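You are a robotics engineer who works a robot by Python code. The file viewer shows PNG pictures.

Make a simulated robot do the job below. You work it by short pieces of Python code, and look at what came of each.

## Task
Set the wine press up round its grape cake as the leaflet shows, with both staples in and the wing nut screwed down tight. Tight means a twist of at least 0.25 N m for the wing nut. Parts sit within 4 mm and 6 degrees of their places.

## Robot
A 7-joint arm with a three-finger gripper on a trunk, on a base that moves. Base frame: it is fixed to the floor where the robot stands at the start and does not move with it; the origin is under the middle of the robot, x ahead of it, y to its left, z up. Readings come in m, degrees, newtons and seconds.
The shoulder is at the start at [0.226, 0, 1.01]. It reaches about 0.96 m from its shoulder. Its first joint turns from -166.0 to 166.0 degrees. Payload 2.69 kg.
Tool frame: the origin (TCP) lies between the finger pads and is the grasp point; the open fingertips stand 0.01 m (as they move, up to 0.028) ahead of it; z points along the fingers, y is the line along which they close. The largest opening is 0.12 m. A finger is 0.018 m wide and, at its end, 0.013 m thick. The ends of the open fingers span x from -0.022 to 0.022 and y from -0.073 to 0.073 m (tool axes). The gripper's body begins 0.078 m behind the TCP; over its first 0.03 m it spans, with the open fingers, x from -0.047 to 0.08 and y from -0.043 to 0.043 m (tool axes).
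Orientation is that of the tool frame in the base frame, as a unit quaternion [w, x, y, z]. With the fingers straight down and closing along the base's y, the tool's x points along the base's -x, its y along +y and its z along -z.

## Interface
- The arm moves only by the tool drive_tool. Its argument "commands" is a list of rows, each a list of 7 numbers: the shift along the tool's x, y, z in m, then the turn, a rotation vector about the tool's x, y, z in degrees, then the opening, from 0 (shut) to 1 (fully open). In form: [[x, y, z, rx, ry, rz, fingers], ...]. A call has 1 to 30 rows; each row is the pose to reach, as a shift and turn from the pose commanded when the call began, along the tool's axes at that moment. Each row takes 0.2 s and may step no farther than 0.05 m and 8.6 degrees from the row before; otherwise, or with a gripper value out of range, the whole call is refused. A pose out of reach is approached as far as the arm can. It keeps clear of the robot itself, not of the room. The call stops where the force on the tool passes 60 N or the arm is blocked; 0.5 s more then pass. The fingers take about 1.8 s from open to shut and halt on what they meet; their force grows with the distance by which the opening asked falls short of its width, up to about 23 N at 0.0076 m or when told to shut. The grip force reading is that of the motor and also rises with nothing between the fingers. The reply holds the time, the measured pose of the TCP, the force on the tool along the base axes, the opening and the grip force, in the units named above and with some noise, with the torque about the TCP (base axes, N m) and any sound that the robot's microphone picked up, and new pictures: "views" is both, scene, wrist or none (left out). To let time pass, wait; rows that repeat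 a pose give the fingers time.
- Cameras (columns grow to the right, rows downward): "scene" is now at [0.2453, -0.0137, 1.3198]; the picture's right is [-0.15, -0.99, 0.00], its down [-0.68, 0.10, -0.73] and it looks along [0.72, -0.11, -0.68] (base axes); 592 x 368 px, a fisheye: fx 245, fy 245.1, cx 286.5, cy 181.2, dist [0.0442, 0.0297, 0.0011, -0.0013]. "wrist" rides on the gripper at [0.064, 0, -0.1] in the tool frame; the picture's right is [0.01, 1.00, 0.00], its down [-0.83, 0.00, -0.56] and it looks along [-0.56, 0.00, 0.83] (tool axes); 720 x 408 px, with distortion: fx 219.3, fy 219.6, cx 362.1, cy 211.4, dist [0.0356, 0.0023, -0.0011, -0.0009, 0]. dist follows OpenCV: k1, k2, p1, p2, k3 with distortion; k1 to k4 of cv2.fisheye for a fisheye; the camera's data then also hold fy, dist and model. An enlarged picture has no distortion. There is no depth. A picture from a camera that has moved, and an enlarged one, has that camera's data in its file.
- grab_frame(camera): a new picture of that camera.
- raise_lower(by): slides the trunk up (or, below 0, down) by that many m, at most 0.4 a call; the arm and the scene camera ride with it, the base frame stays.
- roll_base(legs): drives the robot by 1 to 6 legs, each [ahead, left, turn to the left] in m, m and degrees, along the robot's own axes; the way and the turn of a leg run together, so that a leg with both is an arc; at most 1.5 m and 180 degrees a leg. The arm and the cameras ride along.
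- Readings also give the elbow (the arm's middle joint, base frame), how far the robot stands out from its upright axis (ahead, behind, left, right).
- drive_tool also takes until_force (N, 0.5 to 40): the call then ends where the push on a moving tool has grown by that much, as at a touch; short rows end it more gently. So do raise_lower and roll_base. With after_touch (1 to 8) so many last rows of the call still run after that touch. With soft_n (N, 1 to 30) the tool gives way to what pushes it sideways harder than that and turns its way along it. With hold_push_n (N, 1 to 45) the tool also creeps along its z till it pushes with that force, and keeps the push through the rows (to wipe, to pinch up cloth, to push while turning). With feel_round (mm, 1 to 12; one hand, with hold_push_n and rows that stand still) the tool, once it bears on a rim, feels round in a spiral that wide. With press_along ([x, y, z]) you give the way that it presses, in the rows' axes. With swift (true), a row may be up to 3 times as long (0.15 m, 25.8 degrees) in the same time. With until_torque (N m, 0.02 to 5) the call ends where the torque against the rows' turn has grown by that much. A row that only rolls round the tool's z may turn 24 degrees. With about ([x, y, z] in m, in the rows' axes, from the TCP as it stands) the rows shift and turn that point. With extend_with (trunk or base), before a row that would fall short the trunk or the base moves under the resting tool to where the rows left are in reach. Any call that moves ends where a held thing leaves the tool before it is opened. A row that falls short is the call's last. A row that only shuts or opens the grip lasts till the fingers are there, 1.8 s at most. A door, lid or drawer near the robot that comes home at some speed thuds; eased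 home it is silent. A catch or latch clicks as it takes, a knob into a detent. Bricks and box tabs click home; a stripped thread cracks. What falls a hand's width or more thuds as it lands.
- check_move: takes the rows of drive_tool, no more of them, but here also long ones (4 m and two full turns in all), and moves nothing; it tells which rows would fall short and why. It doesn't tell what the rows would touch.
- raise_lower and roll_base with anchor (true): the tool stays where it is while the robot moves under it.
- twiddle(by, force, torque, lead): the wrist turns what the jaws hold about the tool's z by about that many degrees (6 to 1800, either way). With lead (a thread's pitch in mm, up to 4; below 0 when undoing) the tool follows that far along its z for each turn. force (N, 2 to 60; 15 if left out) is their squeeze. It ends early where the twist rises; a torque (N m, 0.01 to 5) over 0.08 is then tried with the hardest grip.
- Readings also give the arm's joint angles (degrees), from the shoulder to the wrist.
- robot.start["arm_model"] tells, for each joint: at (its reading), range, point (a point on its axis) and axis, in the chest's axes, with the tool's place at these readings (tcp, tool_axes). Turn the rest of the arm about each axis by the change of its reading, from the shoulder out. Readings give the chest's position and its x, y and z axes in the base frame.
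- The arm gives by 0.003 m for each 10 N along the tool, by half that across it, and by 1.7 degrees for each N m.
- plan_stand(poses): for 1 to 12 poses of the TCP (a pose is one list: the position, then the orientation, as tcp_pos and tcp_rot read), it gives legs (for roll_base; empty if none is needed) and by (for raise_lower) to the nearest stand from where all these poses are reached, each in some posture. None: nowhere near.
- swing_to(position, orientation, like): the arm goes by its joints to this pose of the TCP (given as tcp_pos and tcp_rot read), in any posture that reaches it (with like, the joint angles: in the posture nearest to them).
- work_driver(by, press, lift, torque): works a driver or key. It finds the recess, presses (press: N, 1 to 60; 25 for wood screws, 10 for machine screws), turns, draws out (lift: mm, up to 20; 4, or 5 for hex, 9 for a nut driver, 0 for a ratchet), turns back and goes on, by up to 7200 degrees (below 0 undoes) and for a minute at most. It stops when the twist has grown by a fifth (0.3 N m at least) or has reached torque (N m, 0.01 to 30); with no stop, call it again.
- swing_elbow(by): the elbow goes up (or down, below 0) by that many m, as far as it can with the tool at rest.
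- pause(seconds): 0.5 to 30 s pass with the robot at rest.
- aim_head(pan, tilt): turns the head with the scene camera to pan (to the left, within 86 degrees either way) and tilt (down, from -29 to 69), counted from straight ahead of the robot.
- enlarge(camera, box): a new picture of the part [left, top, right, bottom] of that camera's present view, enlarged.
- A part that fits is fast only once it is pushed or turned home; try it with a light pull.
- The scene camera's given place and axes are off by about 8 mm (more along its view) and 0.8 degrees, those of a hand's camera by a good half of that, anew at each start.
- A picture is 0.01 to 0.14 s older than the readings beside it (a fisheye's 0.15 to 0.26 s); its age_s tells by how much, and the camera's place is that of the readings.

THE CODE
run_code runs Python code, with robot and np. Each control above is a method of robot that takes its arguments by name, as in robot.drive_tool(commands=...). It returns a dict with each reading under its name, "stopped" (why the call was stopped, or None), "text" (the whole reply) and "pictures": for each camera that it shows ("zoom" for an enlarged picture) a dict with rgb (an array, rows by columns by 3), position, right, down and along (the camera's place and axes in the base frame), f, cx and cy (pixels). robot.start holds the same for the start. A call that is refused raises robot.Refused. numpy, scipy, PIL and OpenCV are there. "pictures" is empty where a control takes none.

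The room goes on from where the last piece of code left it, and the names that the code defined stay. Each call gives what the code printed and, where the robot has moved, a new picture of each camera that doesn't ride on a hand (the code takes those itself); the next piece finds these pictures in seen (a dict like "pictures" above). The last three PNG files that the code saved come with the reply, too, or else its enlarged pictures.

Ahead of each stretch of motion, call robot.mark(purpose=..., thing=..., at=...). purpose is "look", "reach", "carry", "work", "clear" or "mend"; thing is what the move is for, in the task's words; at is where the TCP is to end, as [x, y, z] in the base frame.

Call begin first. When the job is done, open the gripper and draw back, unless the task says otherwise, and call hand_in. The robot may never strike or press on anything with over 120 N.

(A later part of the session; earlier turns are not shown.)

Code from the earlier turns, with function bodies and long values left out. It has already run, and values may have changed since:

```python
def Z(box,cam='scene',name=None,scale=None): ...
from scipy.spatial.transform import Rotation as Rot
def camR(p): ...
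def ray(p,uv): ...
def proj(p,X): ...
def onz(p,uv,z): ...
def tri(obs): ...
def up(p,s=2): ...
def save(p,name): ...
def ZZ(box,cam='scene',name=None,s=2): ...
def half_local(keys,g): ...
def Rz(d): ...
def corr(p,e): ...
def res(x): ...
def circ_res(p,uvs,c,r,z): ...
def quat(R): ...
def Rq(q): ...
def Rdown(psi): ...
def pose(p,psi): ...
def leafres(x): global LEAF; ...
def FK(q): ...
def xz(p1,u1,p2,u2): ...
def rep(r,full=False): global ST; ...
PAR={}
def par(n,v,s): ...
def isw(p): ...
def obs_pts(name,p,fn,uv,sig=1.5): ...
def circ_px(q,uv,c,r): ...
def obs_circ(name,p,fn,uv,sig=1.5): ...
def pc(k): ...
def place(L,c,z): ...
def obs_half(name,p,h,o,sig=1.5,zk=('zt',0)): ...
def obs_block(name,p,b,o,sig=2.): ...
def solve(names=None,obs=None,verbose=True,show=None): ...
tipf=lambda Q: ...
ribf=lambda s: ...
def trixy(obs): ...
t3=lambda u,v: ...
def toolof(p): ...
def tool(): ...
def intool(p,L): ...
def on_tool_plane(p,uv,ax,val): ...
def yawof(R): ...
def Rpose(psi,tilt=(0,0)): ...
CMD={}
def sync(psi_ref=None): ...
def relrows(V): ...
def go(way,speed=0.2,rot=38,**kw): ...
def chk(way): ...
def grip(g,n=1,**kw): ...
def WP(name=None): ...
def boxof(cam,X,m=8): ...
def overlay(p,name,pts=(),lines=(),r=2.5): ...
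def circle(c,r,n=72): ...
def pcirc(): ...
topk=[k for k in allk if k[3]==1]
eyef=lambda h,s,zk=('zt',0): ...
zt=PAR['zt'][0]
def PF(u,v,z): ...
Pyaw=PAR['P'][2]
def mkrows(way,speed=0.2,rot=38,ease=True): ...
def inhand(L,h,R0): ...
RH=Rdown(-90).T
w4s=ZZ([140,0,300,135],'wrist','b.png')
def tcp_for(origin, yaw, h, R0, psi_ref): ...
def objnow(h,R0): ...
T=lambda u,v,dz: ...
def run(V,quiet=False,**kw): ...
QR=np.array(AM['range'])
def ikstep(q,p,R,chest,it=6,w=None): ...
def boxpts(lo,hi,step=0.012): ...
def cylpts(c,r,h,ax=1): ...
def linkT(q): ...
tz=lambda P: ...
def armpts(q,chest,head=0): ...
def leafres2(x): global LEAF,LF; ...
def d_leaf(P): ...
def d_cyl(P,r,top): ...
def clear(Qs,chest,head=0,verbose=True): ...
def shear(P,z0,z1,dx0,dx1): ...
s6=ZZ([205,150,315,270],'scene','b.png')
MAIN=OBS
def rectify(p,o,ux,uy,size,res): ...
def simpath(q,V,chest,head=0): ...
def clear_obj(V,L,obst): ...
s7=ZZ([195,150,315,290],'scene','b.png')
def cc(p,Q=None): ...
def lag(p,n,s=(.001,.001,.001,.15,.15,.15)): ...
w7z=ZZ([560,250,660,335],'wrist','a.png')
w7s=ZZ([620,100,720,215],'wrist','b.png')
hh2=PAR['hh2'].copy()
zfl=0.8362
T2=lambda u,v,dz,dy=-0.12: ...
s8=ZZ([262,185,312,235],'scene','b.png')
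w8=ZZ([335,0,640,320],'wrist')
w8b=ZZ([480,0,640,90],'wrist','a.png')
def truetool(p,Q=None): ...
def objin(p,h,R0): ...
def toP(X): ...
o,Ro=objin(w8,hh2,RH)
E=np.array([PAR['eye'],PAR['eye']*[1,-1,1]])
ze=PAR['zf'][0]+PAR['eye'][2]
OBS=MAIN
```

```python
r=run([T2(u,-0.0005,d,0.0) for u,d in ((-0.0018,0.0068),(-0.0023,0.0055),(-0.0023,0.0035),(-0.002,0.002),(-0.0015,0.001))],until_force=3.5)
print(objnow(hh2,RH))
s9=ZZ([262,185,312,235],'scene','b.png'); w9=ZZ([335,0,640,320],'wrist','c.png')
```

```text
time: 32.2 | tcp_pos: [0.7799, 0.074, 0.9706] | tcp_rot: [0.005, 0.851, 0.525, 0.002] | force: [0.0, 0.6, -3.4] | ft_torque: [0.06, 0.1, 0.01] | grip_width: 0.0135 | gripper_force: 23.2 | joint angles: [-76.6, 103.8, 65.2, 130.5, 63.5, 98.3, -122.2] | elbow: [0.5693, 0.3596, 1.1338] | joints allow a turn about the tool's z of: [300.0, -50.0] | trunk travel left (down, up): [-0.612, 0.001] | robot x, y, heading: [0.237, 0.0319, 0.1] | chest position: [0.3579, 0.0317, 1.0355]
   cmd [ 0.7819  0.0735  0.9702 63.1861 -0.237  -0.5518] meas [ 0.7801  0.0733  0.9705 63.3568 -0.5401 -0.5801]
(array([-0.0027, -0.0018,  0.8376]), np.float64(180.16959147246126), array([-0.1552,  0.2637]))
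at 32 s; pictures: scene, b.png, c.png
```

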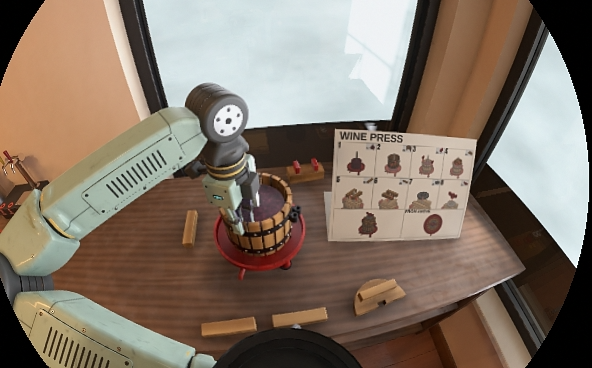

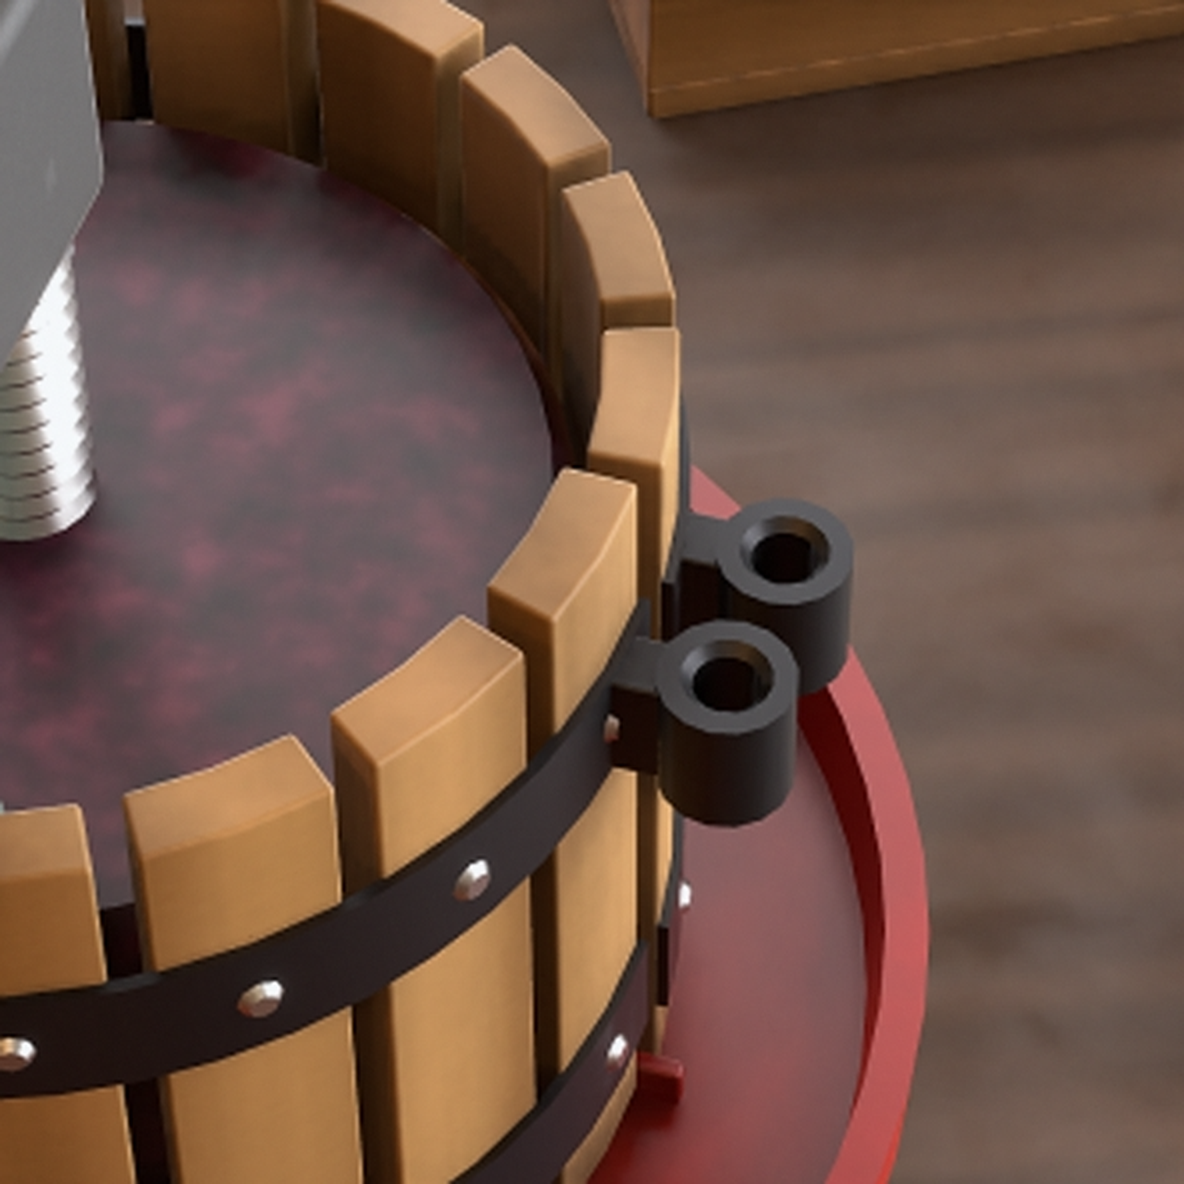

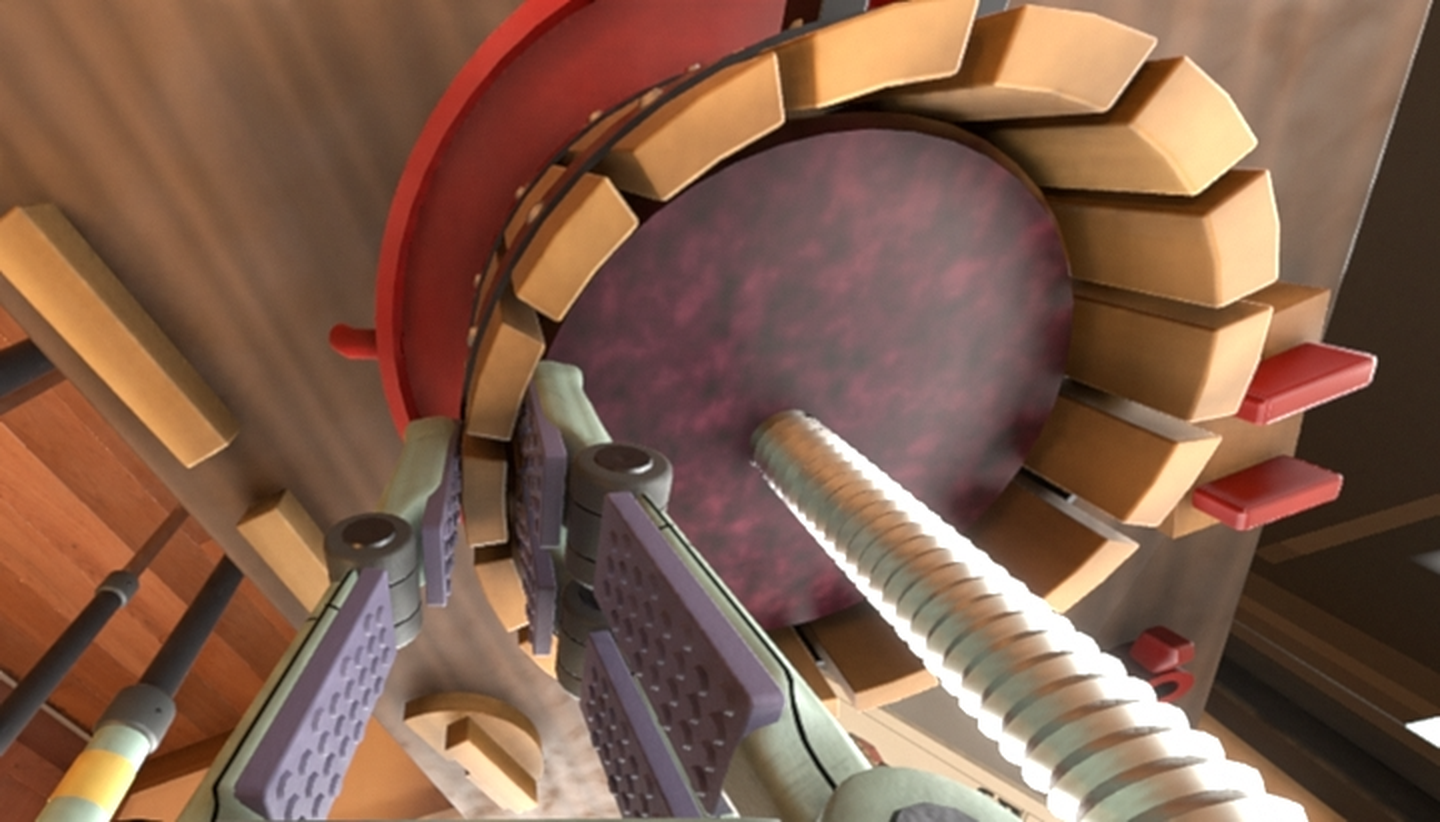

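```python
def relfit(p,n,o):
    global OBS
    OBS=[];lag(p,n,(.002,.002,.003,.15,.15,.15))
    obs_half(n,p,'H1p',o,1.5,('zf',0));solve([n]);OBS=MAIN
    o_,Ro=objin(p,hh2,RH);print(toP(o_),yawof(Ro)-Pyaw,np.degrees(Rz(-Pyaw)@Ro[:,2])[:2]);print('held eyes',toP(E@Ro.T+o_))
relfit(w9,'lw9',{(0,0,1,1):(1029,5),(0,0,0,1):(1002,82),(0,1,0,1):(1108,111),(0,1,1,1):(1158,39),(1,0,1,1):(1185,55),(1,0,0,1):(1133,123),(1,1,0,1):(1198,195),(1,1,1,1):(1258,142),(2,0,1,1):(1269,170),(2,0,0,1):(1210,217),(2,1,0,1):(1221,305),(2,1,1,1):(1277,279),(3,0,1,1):(1273,306),(3,0,0,1):(1220,330),(3,1,0,1):(1195,421),(3,1,1,1):(1237,412),(4,0,1,1):(1223,436),(4,0,0,1):(1181,441),(4,1,0,1):(1124,520),(4,1,1,1):(1157,527),(5,0,1,1):(1140,546),(5,0,0,1):(1107,539)})
r=run([T2(u,-0.0002,d,0.0) for u,d in ((-0.0006,0.0006),(0.0,0.0),(0.0002,-0.0006),(0.0002,-0.0012),(0.0002,-0.0018),(0.0002,-0.0024),(0.0002,-0.003),(0.0002,-0.0036))],until_force=4)
print(objnow(hh2,RH))
s9=ZZ([262,185,312,235],'scene','b.png'); w9=ZZ([335,0,640,320],'wrist','c.png')
```

```text
lw9 [ 0.0007  0.0009  0.0013  0.062  -0.0429  0.0377] +- [0.0004 0.0003 0.0005 0.1183 0.1422 0.0935]
{'lw9': 1.6}
[[-0.0023 -0.0003  0.8388]] 180.20704044838783 [-0.1677  0.1892]
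held eyes [[-0.0145 -0.0943  0.9425]
 [-0.0152  0.0942  0.9419]]
time: 34.0 | tcp_pos: [0.7809, 0.0735, 0.9703] | tcp_rot: [0.005, 0.851, 0.525, 0.001] | force: [-0.6, 0.2, -1.5] | ft_torque: [0.02, 0.13, -0.05] | grip_width: 0.0135 | gripper_force: 22.7 | joint angles: [-76.3, 103.8, 65.7, 130.3, 63.6, 98.1, -122.1] | elbow: [0.571, 0.3618, 1.1357] | joints allow a turn about the tool's z of: [300.0, -50.0] | trunk travel left (down, up): [-0.612, 0.001] | robot x, y, heading: [0.237, 0.0318, 0.1] | chest position: [0.3579, 0.0316, 1.0355] | stopped in row 6: the force on the tool changed by as much as was asked; the commanded pose now lies on the row's line, as far along as the tool got
   cmd [ 0.7824  0.0734  0.97   63.1861 -0.237  -0.5518] meas [ 0.7818  0.0723  0.969  63.2436 -0.579  -0.4173]
(array([-0.0011, -0.0024,  0.836 ]), np.float64(180.05558319002319), array([-0.0246,  0.3672]))
at 34 s; pictures: scene, b.png, c.png
```

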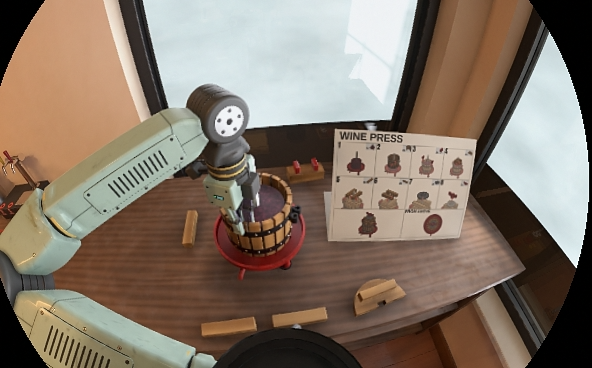

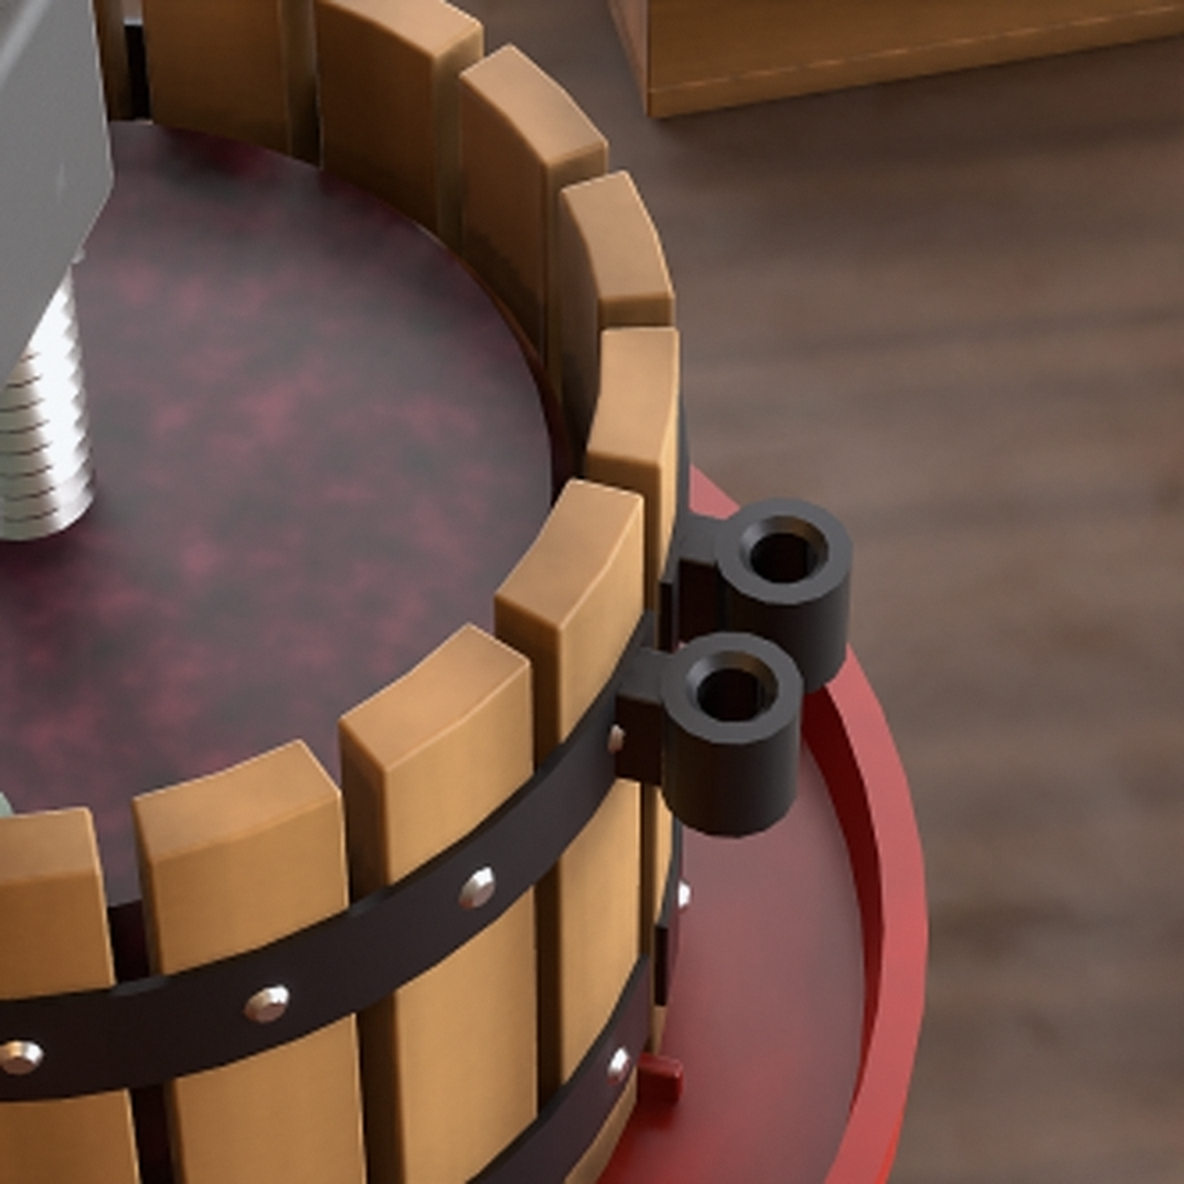

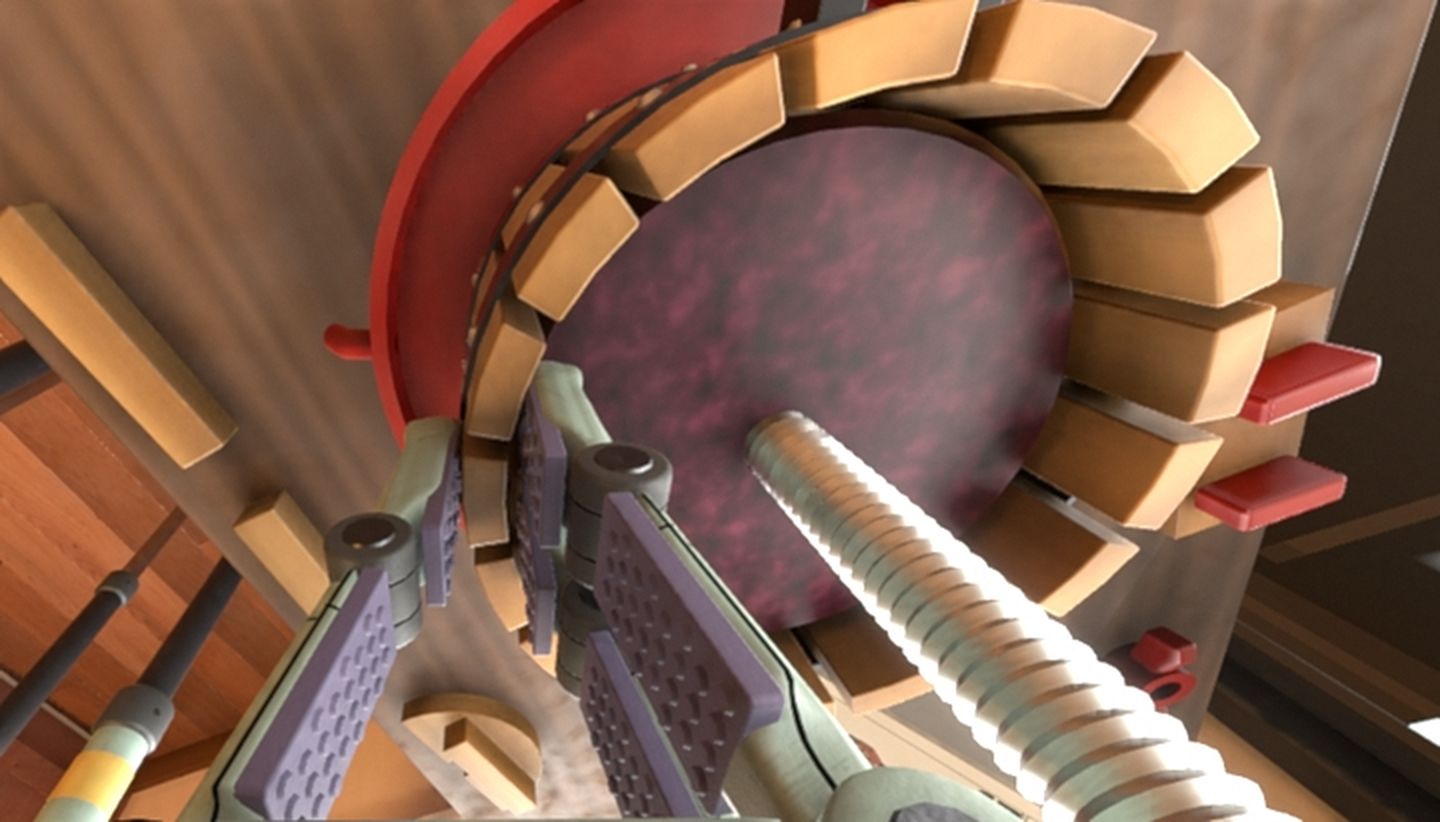

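```python
relfit(w9,'lw9',{(0,0,0,1):(996,79),(0,1,0,1):(1106,108),(0,1,1,1):(1158,34),(1,0,1,1):(1185,50),(1,0,0,1):(1132,120),(1,1,0,1):(1199,192),(1,1,1,1):(1261,137),(2,0,1,1):(1272,166),(2,0,0,1):(1211,215),(2,1,0,1):(1223,305),(2,1,1,1):(1281,278),(3,0,1,1):(1276,305),(3,0,0,1):(1222,330),(3,1,0,1):(1197,422),(3,1,1,1):(1240,413),(4,0,1,1):(1224,438),(4,0,0,1):(1182,443),(4,1,0,1):(1125,523),(4,1,1,1):(1158,530),(5,0,1,1):(1141,549),(5,0,0,1):(1107,542)})
print('scene h1',toP(onz(cc(s9),(783.5,551),ze)),'h2',[toP(onz(cc(s9),(732,688),ze+d)) for d in (0,.0005,.001)])
print(toP(onz(cc(s9),[(686,688),(778,688),(697,690),(766,690),(661,690),(803,690)],ze)))
```

```text
lw9 [ 0.0012  0.001   0.0011  0.0474  0.0003 -0.0938] +- [0.0004 0.0003 0.0005 0.1183 0.1411 0.099 ]
{'lw9': 1.6}
[[-0.0006 -0.0009  0.837 ]] 179.9618033728484 [-0.0035  0.3246]
held eyes [[-0.0129 -0.0946  0.941 ]
 [-0.0128  0.094   0.9399]]
scene h1 [[ 0.0119 -0.0949  0.9399]] h2 [array([[-0.0104, -0.0942,  0.9399]]), array([[-0.0108, -0.0943,  0.9404]]), array([[-0.0112, -0.0944,  0.9409]])]
[[-0.0119 -0.0889  0.9399]
 [-0.0089 -0.0994  0.9399]
 [-0.0118 -0.0903  0.9399]
 [-0.0096 -0.0981  0.9399]
 [-0.013  -0.0861  0.9399]
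 [-0.0084 -0.1024  0.9399]]
at 34 s; pictures: none, as the robot has not moved
```

```python
St1,e1=tri([(cc(w4s),(800,587)),(cc(s6),(954,147)),(cc(w7s),(1043,352))]);St2,e2=tri([(cc(w4s),(482,168)),(cc(s6),(1125,121)),(cc(w7s),(968,655))])
print(St1,e1,St2,e2)
for a,b in (((872,773),(869,144)),((1064,646),(896,216)),((325,89),(1128,107)),((1112,617),(897,276))): print(tri([(cc(w4s),a),(cc(s7),b)]))
print('head bottom',tri([(cc(w4s),(937,520)),(cc(s6),(965,234))]),tri([(cc(w4s),(655,122)),(cc(s6),(1139,207))]))
print('board2',onz(cc(w7z),[(600,422),(500,422)],zt),onz(cc(w7z),[(620,482),(785,560)],zt+.015))
ch=np.array(ST['chest position'])
for St in (St1,St2):
  for psi in (0,):
    c=CMD['v']
    way=[(c[0]-.002,c[1],1.0,63,0,0,.27),(0.765,0.03,1.035,55,0,0,.3),(0.80,-0.055,1.04,38,0,0,.3),(0.97,-0.075,1.0,12,0,0,.33),(St[0]-.01,St[1]+.005,0.92,psi,0,0,.33),(St[0],St[1],St[2]+.014,psi,0,0,.33)]
    V=mkrows(way);Qs=simpath(ST['joint angles'],V,ch);print(Qs[-1].round());clear(Qs,ch);clear(Qs[-1],ch);chk(way)
```

```text
[ 1.0877 -0.1057  0.8379] [0.0010723302979486161, 0.0008236599328840468, 0.0002723888309448448] [ 1.0898 -0.1685  0.8395] [0.0009332891838352192, 0.00067852271471852, 0.0004224626094757801]
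(array([ 1.1107, -0.0764,  0.8128]), [0.0006071428894695273, 0.0006071428894694225])
(array([ 1.061 , -0.0795,  0.8138]), [0.0003888334790023778, 0.00038883347900234505])
(array([ 1.118 , -0.1961,  0.8119]), [0.00014842895420697945, 0.0001484289542070252])
(array([ 1.0615, -0.08  ,  0.7781]), [0.0001121254532841614, 0.00011212545328424441])
head bottom (array([ 1.0696, -0.1065,  0.8126]), [0.0005646297897853518, 0.000564629789785493]) (array([ 1.0734, -0.171 ,  0.8126]), [4.836290065206124e-05, 4.836290065207953e-05])
board2 [[ 1.077  -0.4905  0.7778]
 [ 1.0553 -0.4802  0.7778]] [[ 1.0697 -0.489   0.7928]
 [ 1.109  -0.5414  0.7928]]
[-20.  96.  90.  65.  85.  92. -45.]
{'leaf': (0.042, 'body', 11), 'spindle': (0.0, 'l4', 13), 'basket': (0.035, 'elbow', 16), 'rwall': (0.616, 'wrist', 15), 'bwall': (0.027, 'cam', 15)}
{'leaf': (0.089, 'body', 0), 'spindle': (0.0, 'l4', 0), 'basket': (0.035, 'elbow', 0), 'rwall': (0.616, 'wrist', 0), 'bwall': (0.027, 'cam', 0)}
17 every row is in reach
[-11.  96.  91.  58.  84.  92. -46.]
{'leaf': (0.023, 'body', 11), 'spindle': (0.0, 'elbow', 13), 'basket': (0.036, 'elbow', 17), 'rwall': (0.553, 'wrist', 16), 'bwall': (0.025, 'cam', 16)}
{'leaf': (0.055, 'fore', 0), 'spindle': (0.0, 'elbow', 0), 'basket': (0.036, 'elbow', 0), 'rwall': (0.553, 'wrist', 0), 'bwall': (0.025, 'cam', 0)}
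18 every row is in reach
at 34 s; pictures: scene
```

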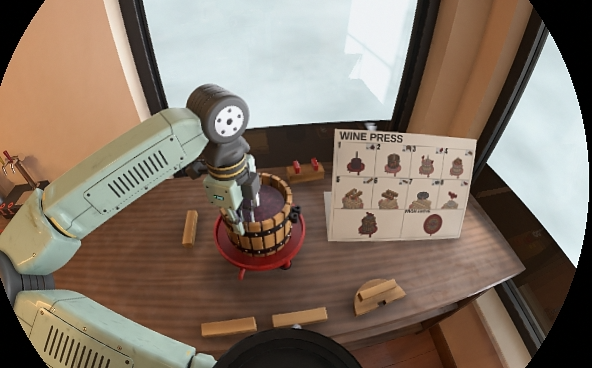

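```python
def elbow_z(q,chest): return FK(q)[2][3]+chest
def swivel(q,dz,chest):
    q=np.array(q,float);t,R,_,_=FK(q);z0=elbow_z(q,chest)[2]
    for _ in range(400):
        tt,Rc,pts,axs=FK(q);J=np.r_[np.cross(axs,tt-pts).T,axs.T];nv=np.linalg.svd(J)[2][-1]
        g=(elbow_z(q+nv*.1,chest)[2]-elbow_z(q,chest)[2])/.1;e=z0+dz-elbow_z(q,chest)[2]
        if abs(e)<5e-4 or abs(g)<1e-5: break
        q2=ikstep(q+nv*np.clip(e/g,-2,2),t+chest,R,chest,3)
        if (q2>QR[:,1]).any() or (q2<QR[:,0]).any(): break
        q=q2
    return q
def posture(p,psi,chest,ez=None,tilt=(0,0)):
    q=np.array([-41.8,115.5,81.9,87.0,64.7,98.5,66.5]);t,R,_,_=FK(q)
    a=np.r_[t+chest,-115.3,0,0];b=np.r_[p,psi,tilt]
    for v in np.linspace(a,b,25): q=ikstep(q,v[:3],Rpose(v[3],v[4:6]),chest,3)
    q=ikstep(q,b[:3],Rpose(b[3],b[4:6]),chest,10)
    if ez: q=swivel(q,ez-elbow_z(q,chest)[2],chest)
    return q
for yb in (0.031,-0.1,-0.2,-0.28):
  c_=np.array([0.358,yb,1.036])
  for St in (St1,St2):
    for ez_ in (1.12,1.16,1.2):
        q=posture(St+[0,0,.012],0,c_,ez_);b=clear(q,c_,verbose=False);print(yb,St[1].round(2),q.round(),elbow_z(q,c_).round(3),b['leaf'][:2],b['spindle'][:2])
```

```text
0.031 -0.11 [-19. 105. 106.  65.  69.  82. -42.] [0.801 0.112 1.12 ] (0.09, 'wrist') (0.001, 'l4')
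0.031 -0.11 [-15. 113. 121.  65.  55.  75. -38.] [0.793 0.09  1.16 ] (0.089, 'wrist') (0.018, 'l4')
0.031 -0.11 [ -7. 121. 143.  65.  34.  67. -30.] [0.78  0.046 1.2  ] (0.087, 'fore') (0.051, 'l4')
0.031 -0.17 [-10. 105. 109.  58.  67.  83. -44.] [0.809 0.057 1.12 ] (0.055, 'fore') (0.0, 'elbow')
0.031 -0.17 [ -5. 114. 128.  58.  48.  75. -39.] [0.798 0.032 1.16 ] (0.054, 'fore') (0.023, 'elbow')
0.031 -0.17 [  2. 119. 146.  58.  31.  69. -32.] [ 0.786 -0.     1.186] (0.053, 'fore') (0.057, 'elbow')
-0.1 -0.11 [-33. 105. 104.  70.  71.  83. -33.] [0.77  0.063 1.12 ] (0.087, 'fore') (0.001, 'l4')
-0.1 -0.11 [-30. 113. 117.  70.  59.  75. -30.] [0.766 0.043 1.16 ] (0.085, 'fore') (0.03, 'l4')
-0.1 -0.11 [-23. 121. 135.  70.  41.  67. -23.] [0.763 0.005 1.2  ] (0.081, 'fore') (0.063, 'l4')
-0.1 -0.17 [-27. 105. 104.  68.  71.  83. -38.] [0.787 0.026 1.12 ] (0.047, 'fore') (0.0, 'elbow')
-0.1 -0.17 [-23. 113. 118.  68.  57.  75. -34.] [0.781 0.005 1.16 ] (0.049, 'fore') (0.04, 'elbow')
-0.1 -0.17 [-16. 121. 137.  68.  39.  67. -27.] [ 0.774 -0.034  1.2  ] (0.052, 'fore') (0.087, 'elbow')
-0.2 -0.11 [-41. 105. 105.  67.  70.  83. -23.] [0.745 0.004 1.12 ] (0.075, 'fore') (0.016, 'l4')
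-0.2 -0.11 [-38. 113. 119.  67.  57.  75. -19.] [ 0.745 -0.018  1.16 ] (0.073, 'fore') (0.053, 'fore')
-0.2 -0.11 [-30. 121. 138.  67.  38.  67. -12.] [ 0.748 -0.059  1.2  ] (0.07, 'fore') (0.096, 'fore')
-0.2 -0.17 [-36. 105. 104.  69.  71.  83. -29.] [ 0.761 -0.021  1.12 ] (0.035, 'fore') (0.03, 'l4')
-0.2 -0.17 [-33. 113. 117.  69.  58.  75. -26.] [ 0.759 -0.042  1.16 ] (0.041, 'fore') (0.069, 'elbow')
-0.2 -0.17 [-26. 121. 136.  69.  40.  67. -19.] [ 0.758 -0.081  1.2  ] (0.049, 'fore') (0.119, 'elbow')
-0.28 -0.11 [-45. 105. 108.  61.  68.  82. -13.] [ 0.731 -0.058  1.12 ] (0.06, 'fore') (0.04, 'l4')
-0.28 -0.11 [-40. 113. 124.  61.  52.  75.  -8.] [ 0.734 -0.082  1.16 ] (0.059, 'fore') (0.082, 'fore')
-0.28 -0.11 [-32. 121. 146.  61.  31.  68.   0.] [ 0.744 -0.125  1.195] (0.059, 'fore') (0.124, 'fore')
-0.28 -0.17 [-42. 105. 105.  66.  70.  83. -21.] [ 0.742 -0.073  1.12 ] (0.025, 'fore') (0.067, 'l4')
-0.28 -0.17 [-38. 113. 120.  66.  56.  75. -17.] [ 0.743 -0.095  1.16 ] (0.036, 'fore') (0.102, 'l4')
-0.28 -0.17 [-30. 121. 141.  66.  36.  67.  -9.] [ 0.748 -0.138  1.2  ] (0.051, 'fore') (0.152, 'fore')
at 34 s; pictures: none, as the robot has not moved
```

```python
robot.mark(purpose='clear',thing='near basket half',at=[0.80,-0.055,1.035])
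r=grip(0.27)
c=CMD['v'].copy()
r=go([(c[0]-.001,c[1],0.998,63,0,0,.27),(0.768,0.03,1.03,52,0,0,.3),(0.80,-0.055,1.035,35,0,0,.3)])
robot.mark(purpose='reach',thing='first staple',at=[float(St1[0]),float(St1[1]),0.856])
r=robot.roll_base(legs=[[0.0,-0.30,0.0]],anchor=True);rep(r);print(CMD['v'],sync())
W10=WP('a.png')
s10=ZZ(boxof('scene',np.r_[circle(PF(0,0,.85),.118),[PF(0,0,1.075)]],3),'scene','b.png')
```

```text
time: 34.8 | tcp_pos: [0.7832, 0.0717, 0.9699] | tcp_rot: [0.005, 0.851, 0.525, 0.001] | force: [0.4, 0.4, 0.1] | mean force: [-0.39, -0.02, -0.75] | ft_torque: [0.01, -0.03, 0.02] | grip_width: 0.0321 | gripper_force: 0.1 | joint angles: [-76.0, 103.9, 65.8, 130.2, 63.7, 98.0, -122.3] | elbow: [0.5721, 0.3587, 1.135] | joints allow a turn about the tool's z of: [300.0, -50.0] | trunk travel left (down, up): [-0.612, 0.001] | robot x, y, heading: [0.237, 0.0319, 0.1] | chest position: [0.3578, 0.0316, 1.0356]
   cmd [ 0.7824  0.0734  0.97   63.1861 -0.237  -0.5518] meas [ 0.7828  0.0717  0.9694 63.2654 -0.4475 -0.2335]
time: 36.6 | tcp_pos: [0.7993, -0.0568, 1.0336] | tcp_rot: [0.002, 0.954, 0.3, 0.0] | force: [0.1, -0.2, 0.6] | ft_torque: [0.01, -0.02, 0.0] | grip_width: 0.036 | gripper_force: 0.0 | joint angles: [-52.8, 111.9, 63.0, 119.7, 57.2, 100.3, -110.0] | elbow: [0.6785, 0.2752, 1.1868] | joints allow a turn about the tool's z of: [290.0, -70.0] | trunk travel left (down, up): [-0.612, 0.001] | robot x, y, heading: [0.237, 0.0319, 0.1] | chest position: [0.358, 0.032, 1.0358]
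   cmd [ 0.8   -0.055  1.035 35.     0.     0.   ] meas [ 0.8002 -0.0576  1.0344 34.872  -0.2732  0.0404]
time: 43.0 | tcp_pos: [0.8003, -0.0521, 1.035] | tcp_rot: [0.001, 0.953, 0.302, -0.001] | force: [0.7, 0.3, -0.2] | ft_torque: [0.02, -0.01, 0.01] | grip_width: 0.036 | gripper_force: 0.1 | joint angles: [-86.2, 97.7, 58.5, 111.3, 69.5, 115.6, -66.9] | elbow: [0.5103, 0.0896, 1.1021] | trunk travel left (down, up): [-0.613, 0.001] | robot x, y, heading: [0.2337, -0.2649, 0.2] | chest position: [0.3597, -0.266, 1.035]
[ 0.8   -0.055  1.035 35.     0.     0.   ] [ 0.7997 -0.0516  1.0341 35.3972 -0.2014  0.0523]
at 43 s; pictures: scene, a.png, b.png
```

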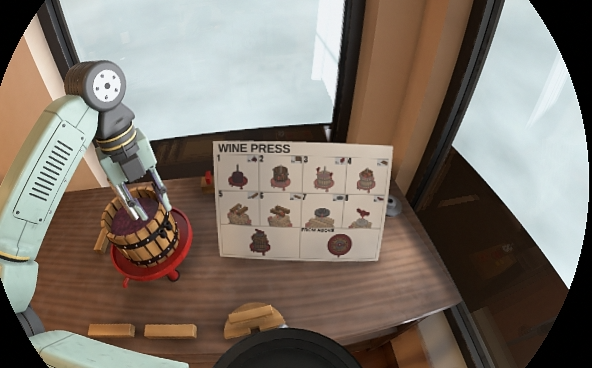

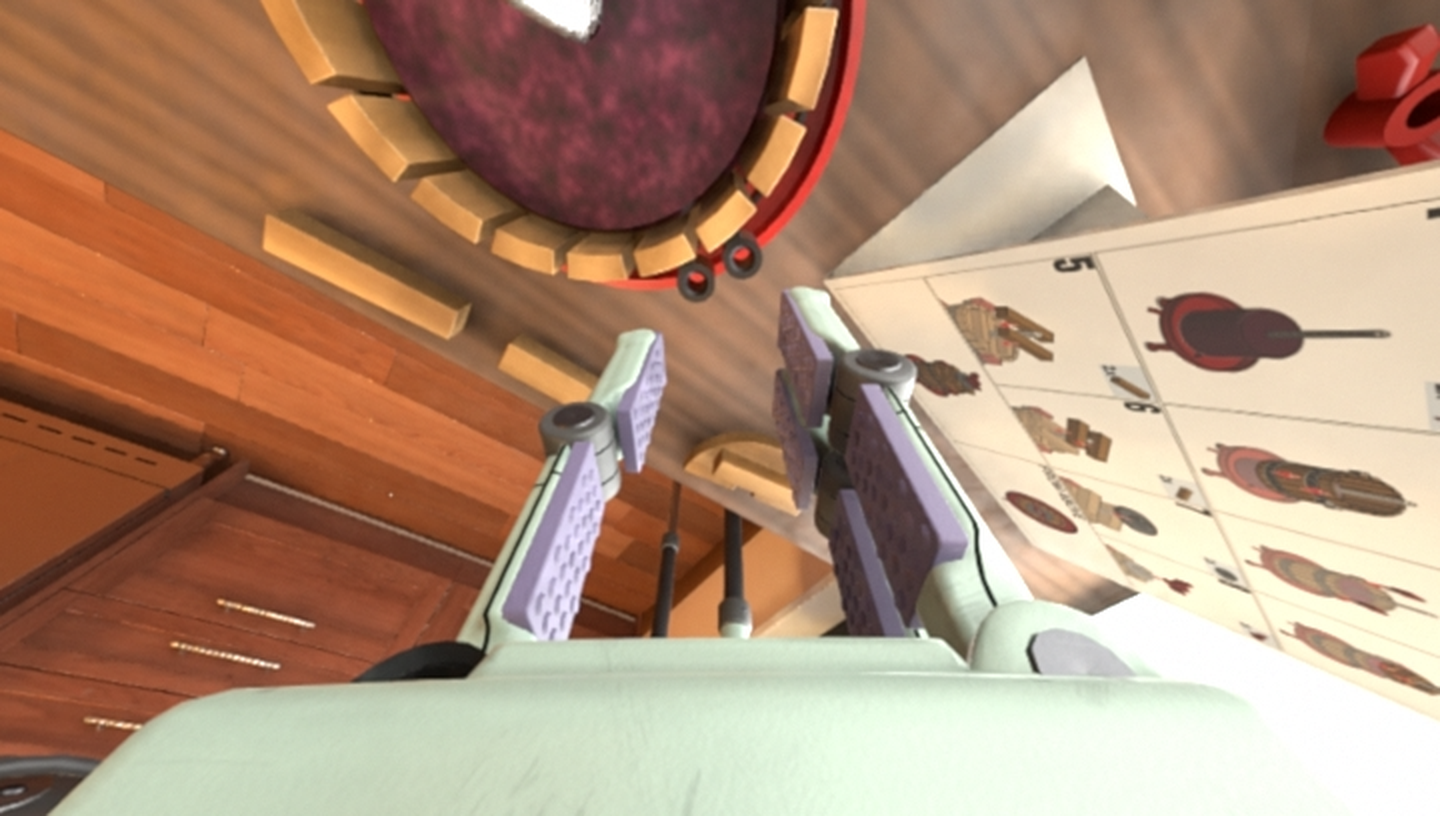

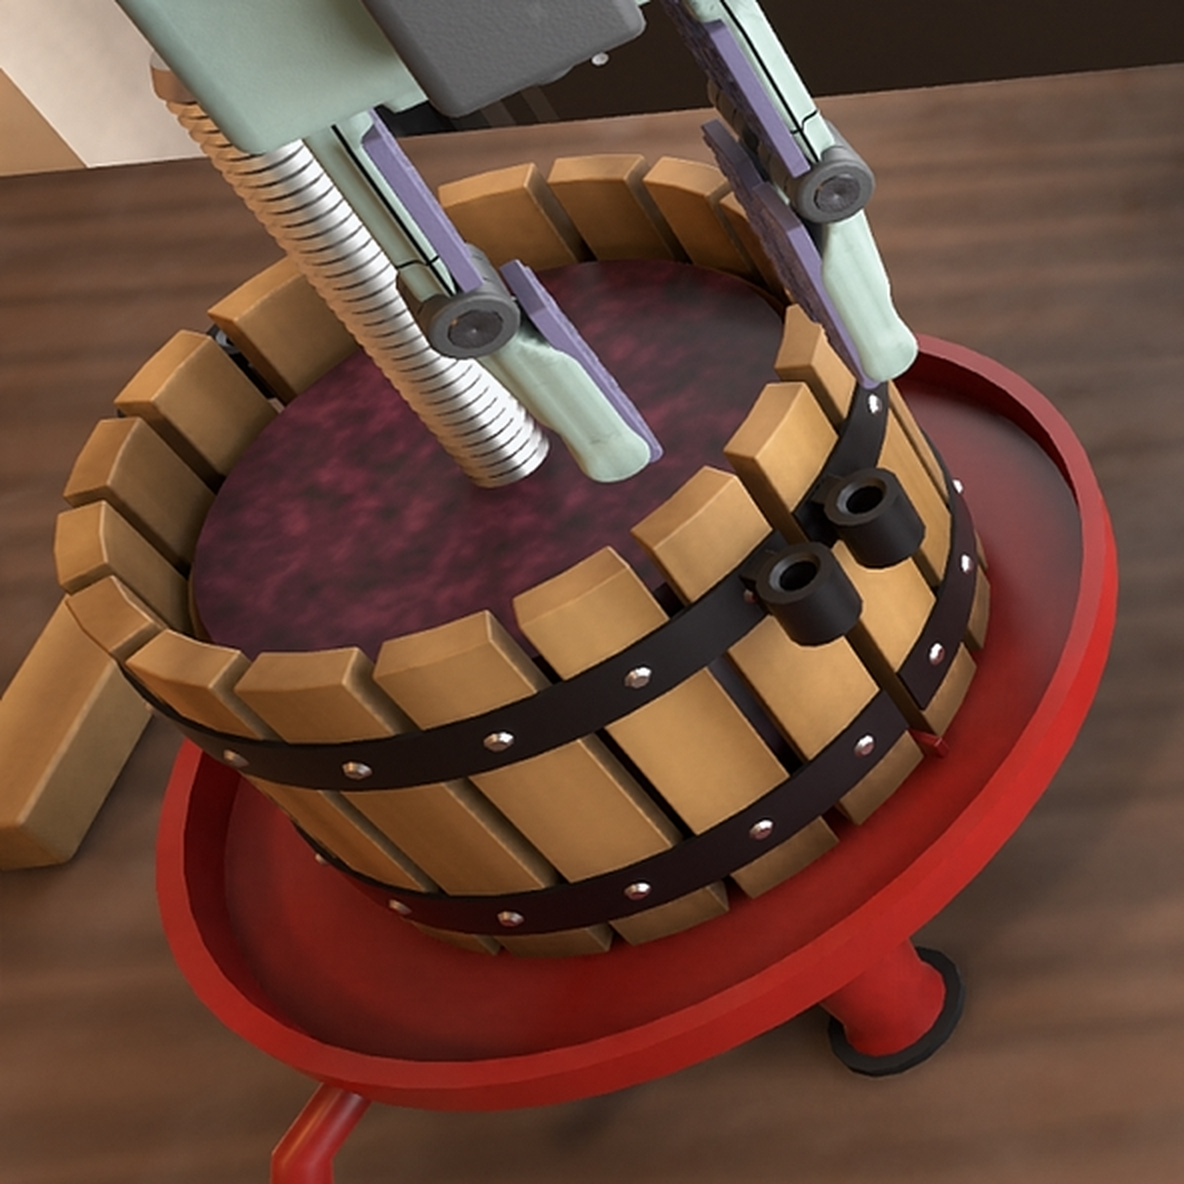

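```python
w10=ZZ([300,80,420,160],'wrist','a.png')
w10b=ZZ([130,0,440,170],'wrist','b.png')
s10d=ZZ([218,295,292,345],'scene','c.png')
s10w=ZZ([370,185,415,228],'scene')
CMD['v']=np.array([0.7997,-0.0525,1.0345,35.3,0,0])
ch=np.array(ST['chest position'])
psiS=3.2
way=[(0.95,-0.06,1.02,15,0,0,.3),(St1[0]-.025,St1[1]+.008,0.95,psiS+1,0,0,.3),(St1[0],St1[1],0.89,psiS,0,0,.3)]
V=mkrows(way+[(St1[0],St1[1],0.856,psiS,0,0,.3)])
for dz in (0,.08,.11,.14):
    q=swivel(np.clip(ST['joint angles'],QR[:,0]+1.5,QR[:,1]-1.5),dz,ch);Qs=simpath(q,V,ch);print(dz,q.round(),Qs[-1].round(),elbow_z(Qs[-1],ch));clear(Qs[3:],ch)
```

```text
0 [-86.  98.  58. 111.  70. 114. -67.] [-46.  97.  92.  63.  83.  92. -20.] [ 0.7336 -0.0333  1.0765]
{'leaf': (0.045, 'body', 3), 'spindle': (0.026, 'l4', 8), 'basket': (0.047, 'elbow', 8), 'rwall': (0.55, 'upper', 5), 'bwall': (0.026, 'cam', 6)}
0.08 [-94. 112.  68. 111.  61.  99. -60.] [-46.  97.  93.  63.  82.  91. -20.] [ 0.7334 -0.0337  1.0799]
{'leaf': (0.045, 'body', 3), 'spindle': (0.025, 'l4', 8), 'basket': (0.05, 'elbow', 8), 'rwall': (0.549, 'upper', 5), 'bwall': (0.026, 'cam', 6)}
0.11 [-96. 117.  71. 111.  57.  94. -57.] [-46.  98.  93.  63.  82.  91. -20.] [ 0.7333 -0.0338  1.0807]
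{'leaf': (0.045, 'body', 3), 'spindle': (0.025, 'l4', 8), 'basket': (0.051, 'elbow', 8), 'rwall': (0.549, 'upper', 6), 'bwall': (0.026, 'cam', 6)}
0.14 [-98. 123.  74. 111.  53.  89. -53.] [-46.  98.  93.  63.  82.  91. -20.] [ 0.7333 -0.0339  1.0818]
{'leaf': (0.045, 'body', 3), 'spindle': (0.025, 'l4', 8), 'basket': (0.052, 'elbow', 8), 'rwall': (0.548, 'upper', 5), 'bwall': (0.026, 'cam', 6)}
at 43 s; pictures: a.png, b.png, c.png
```

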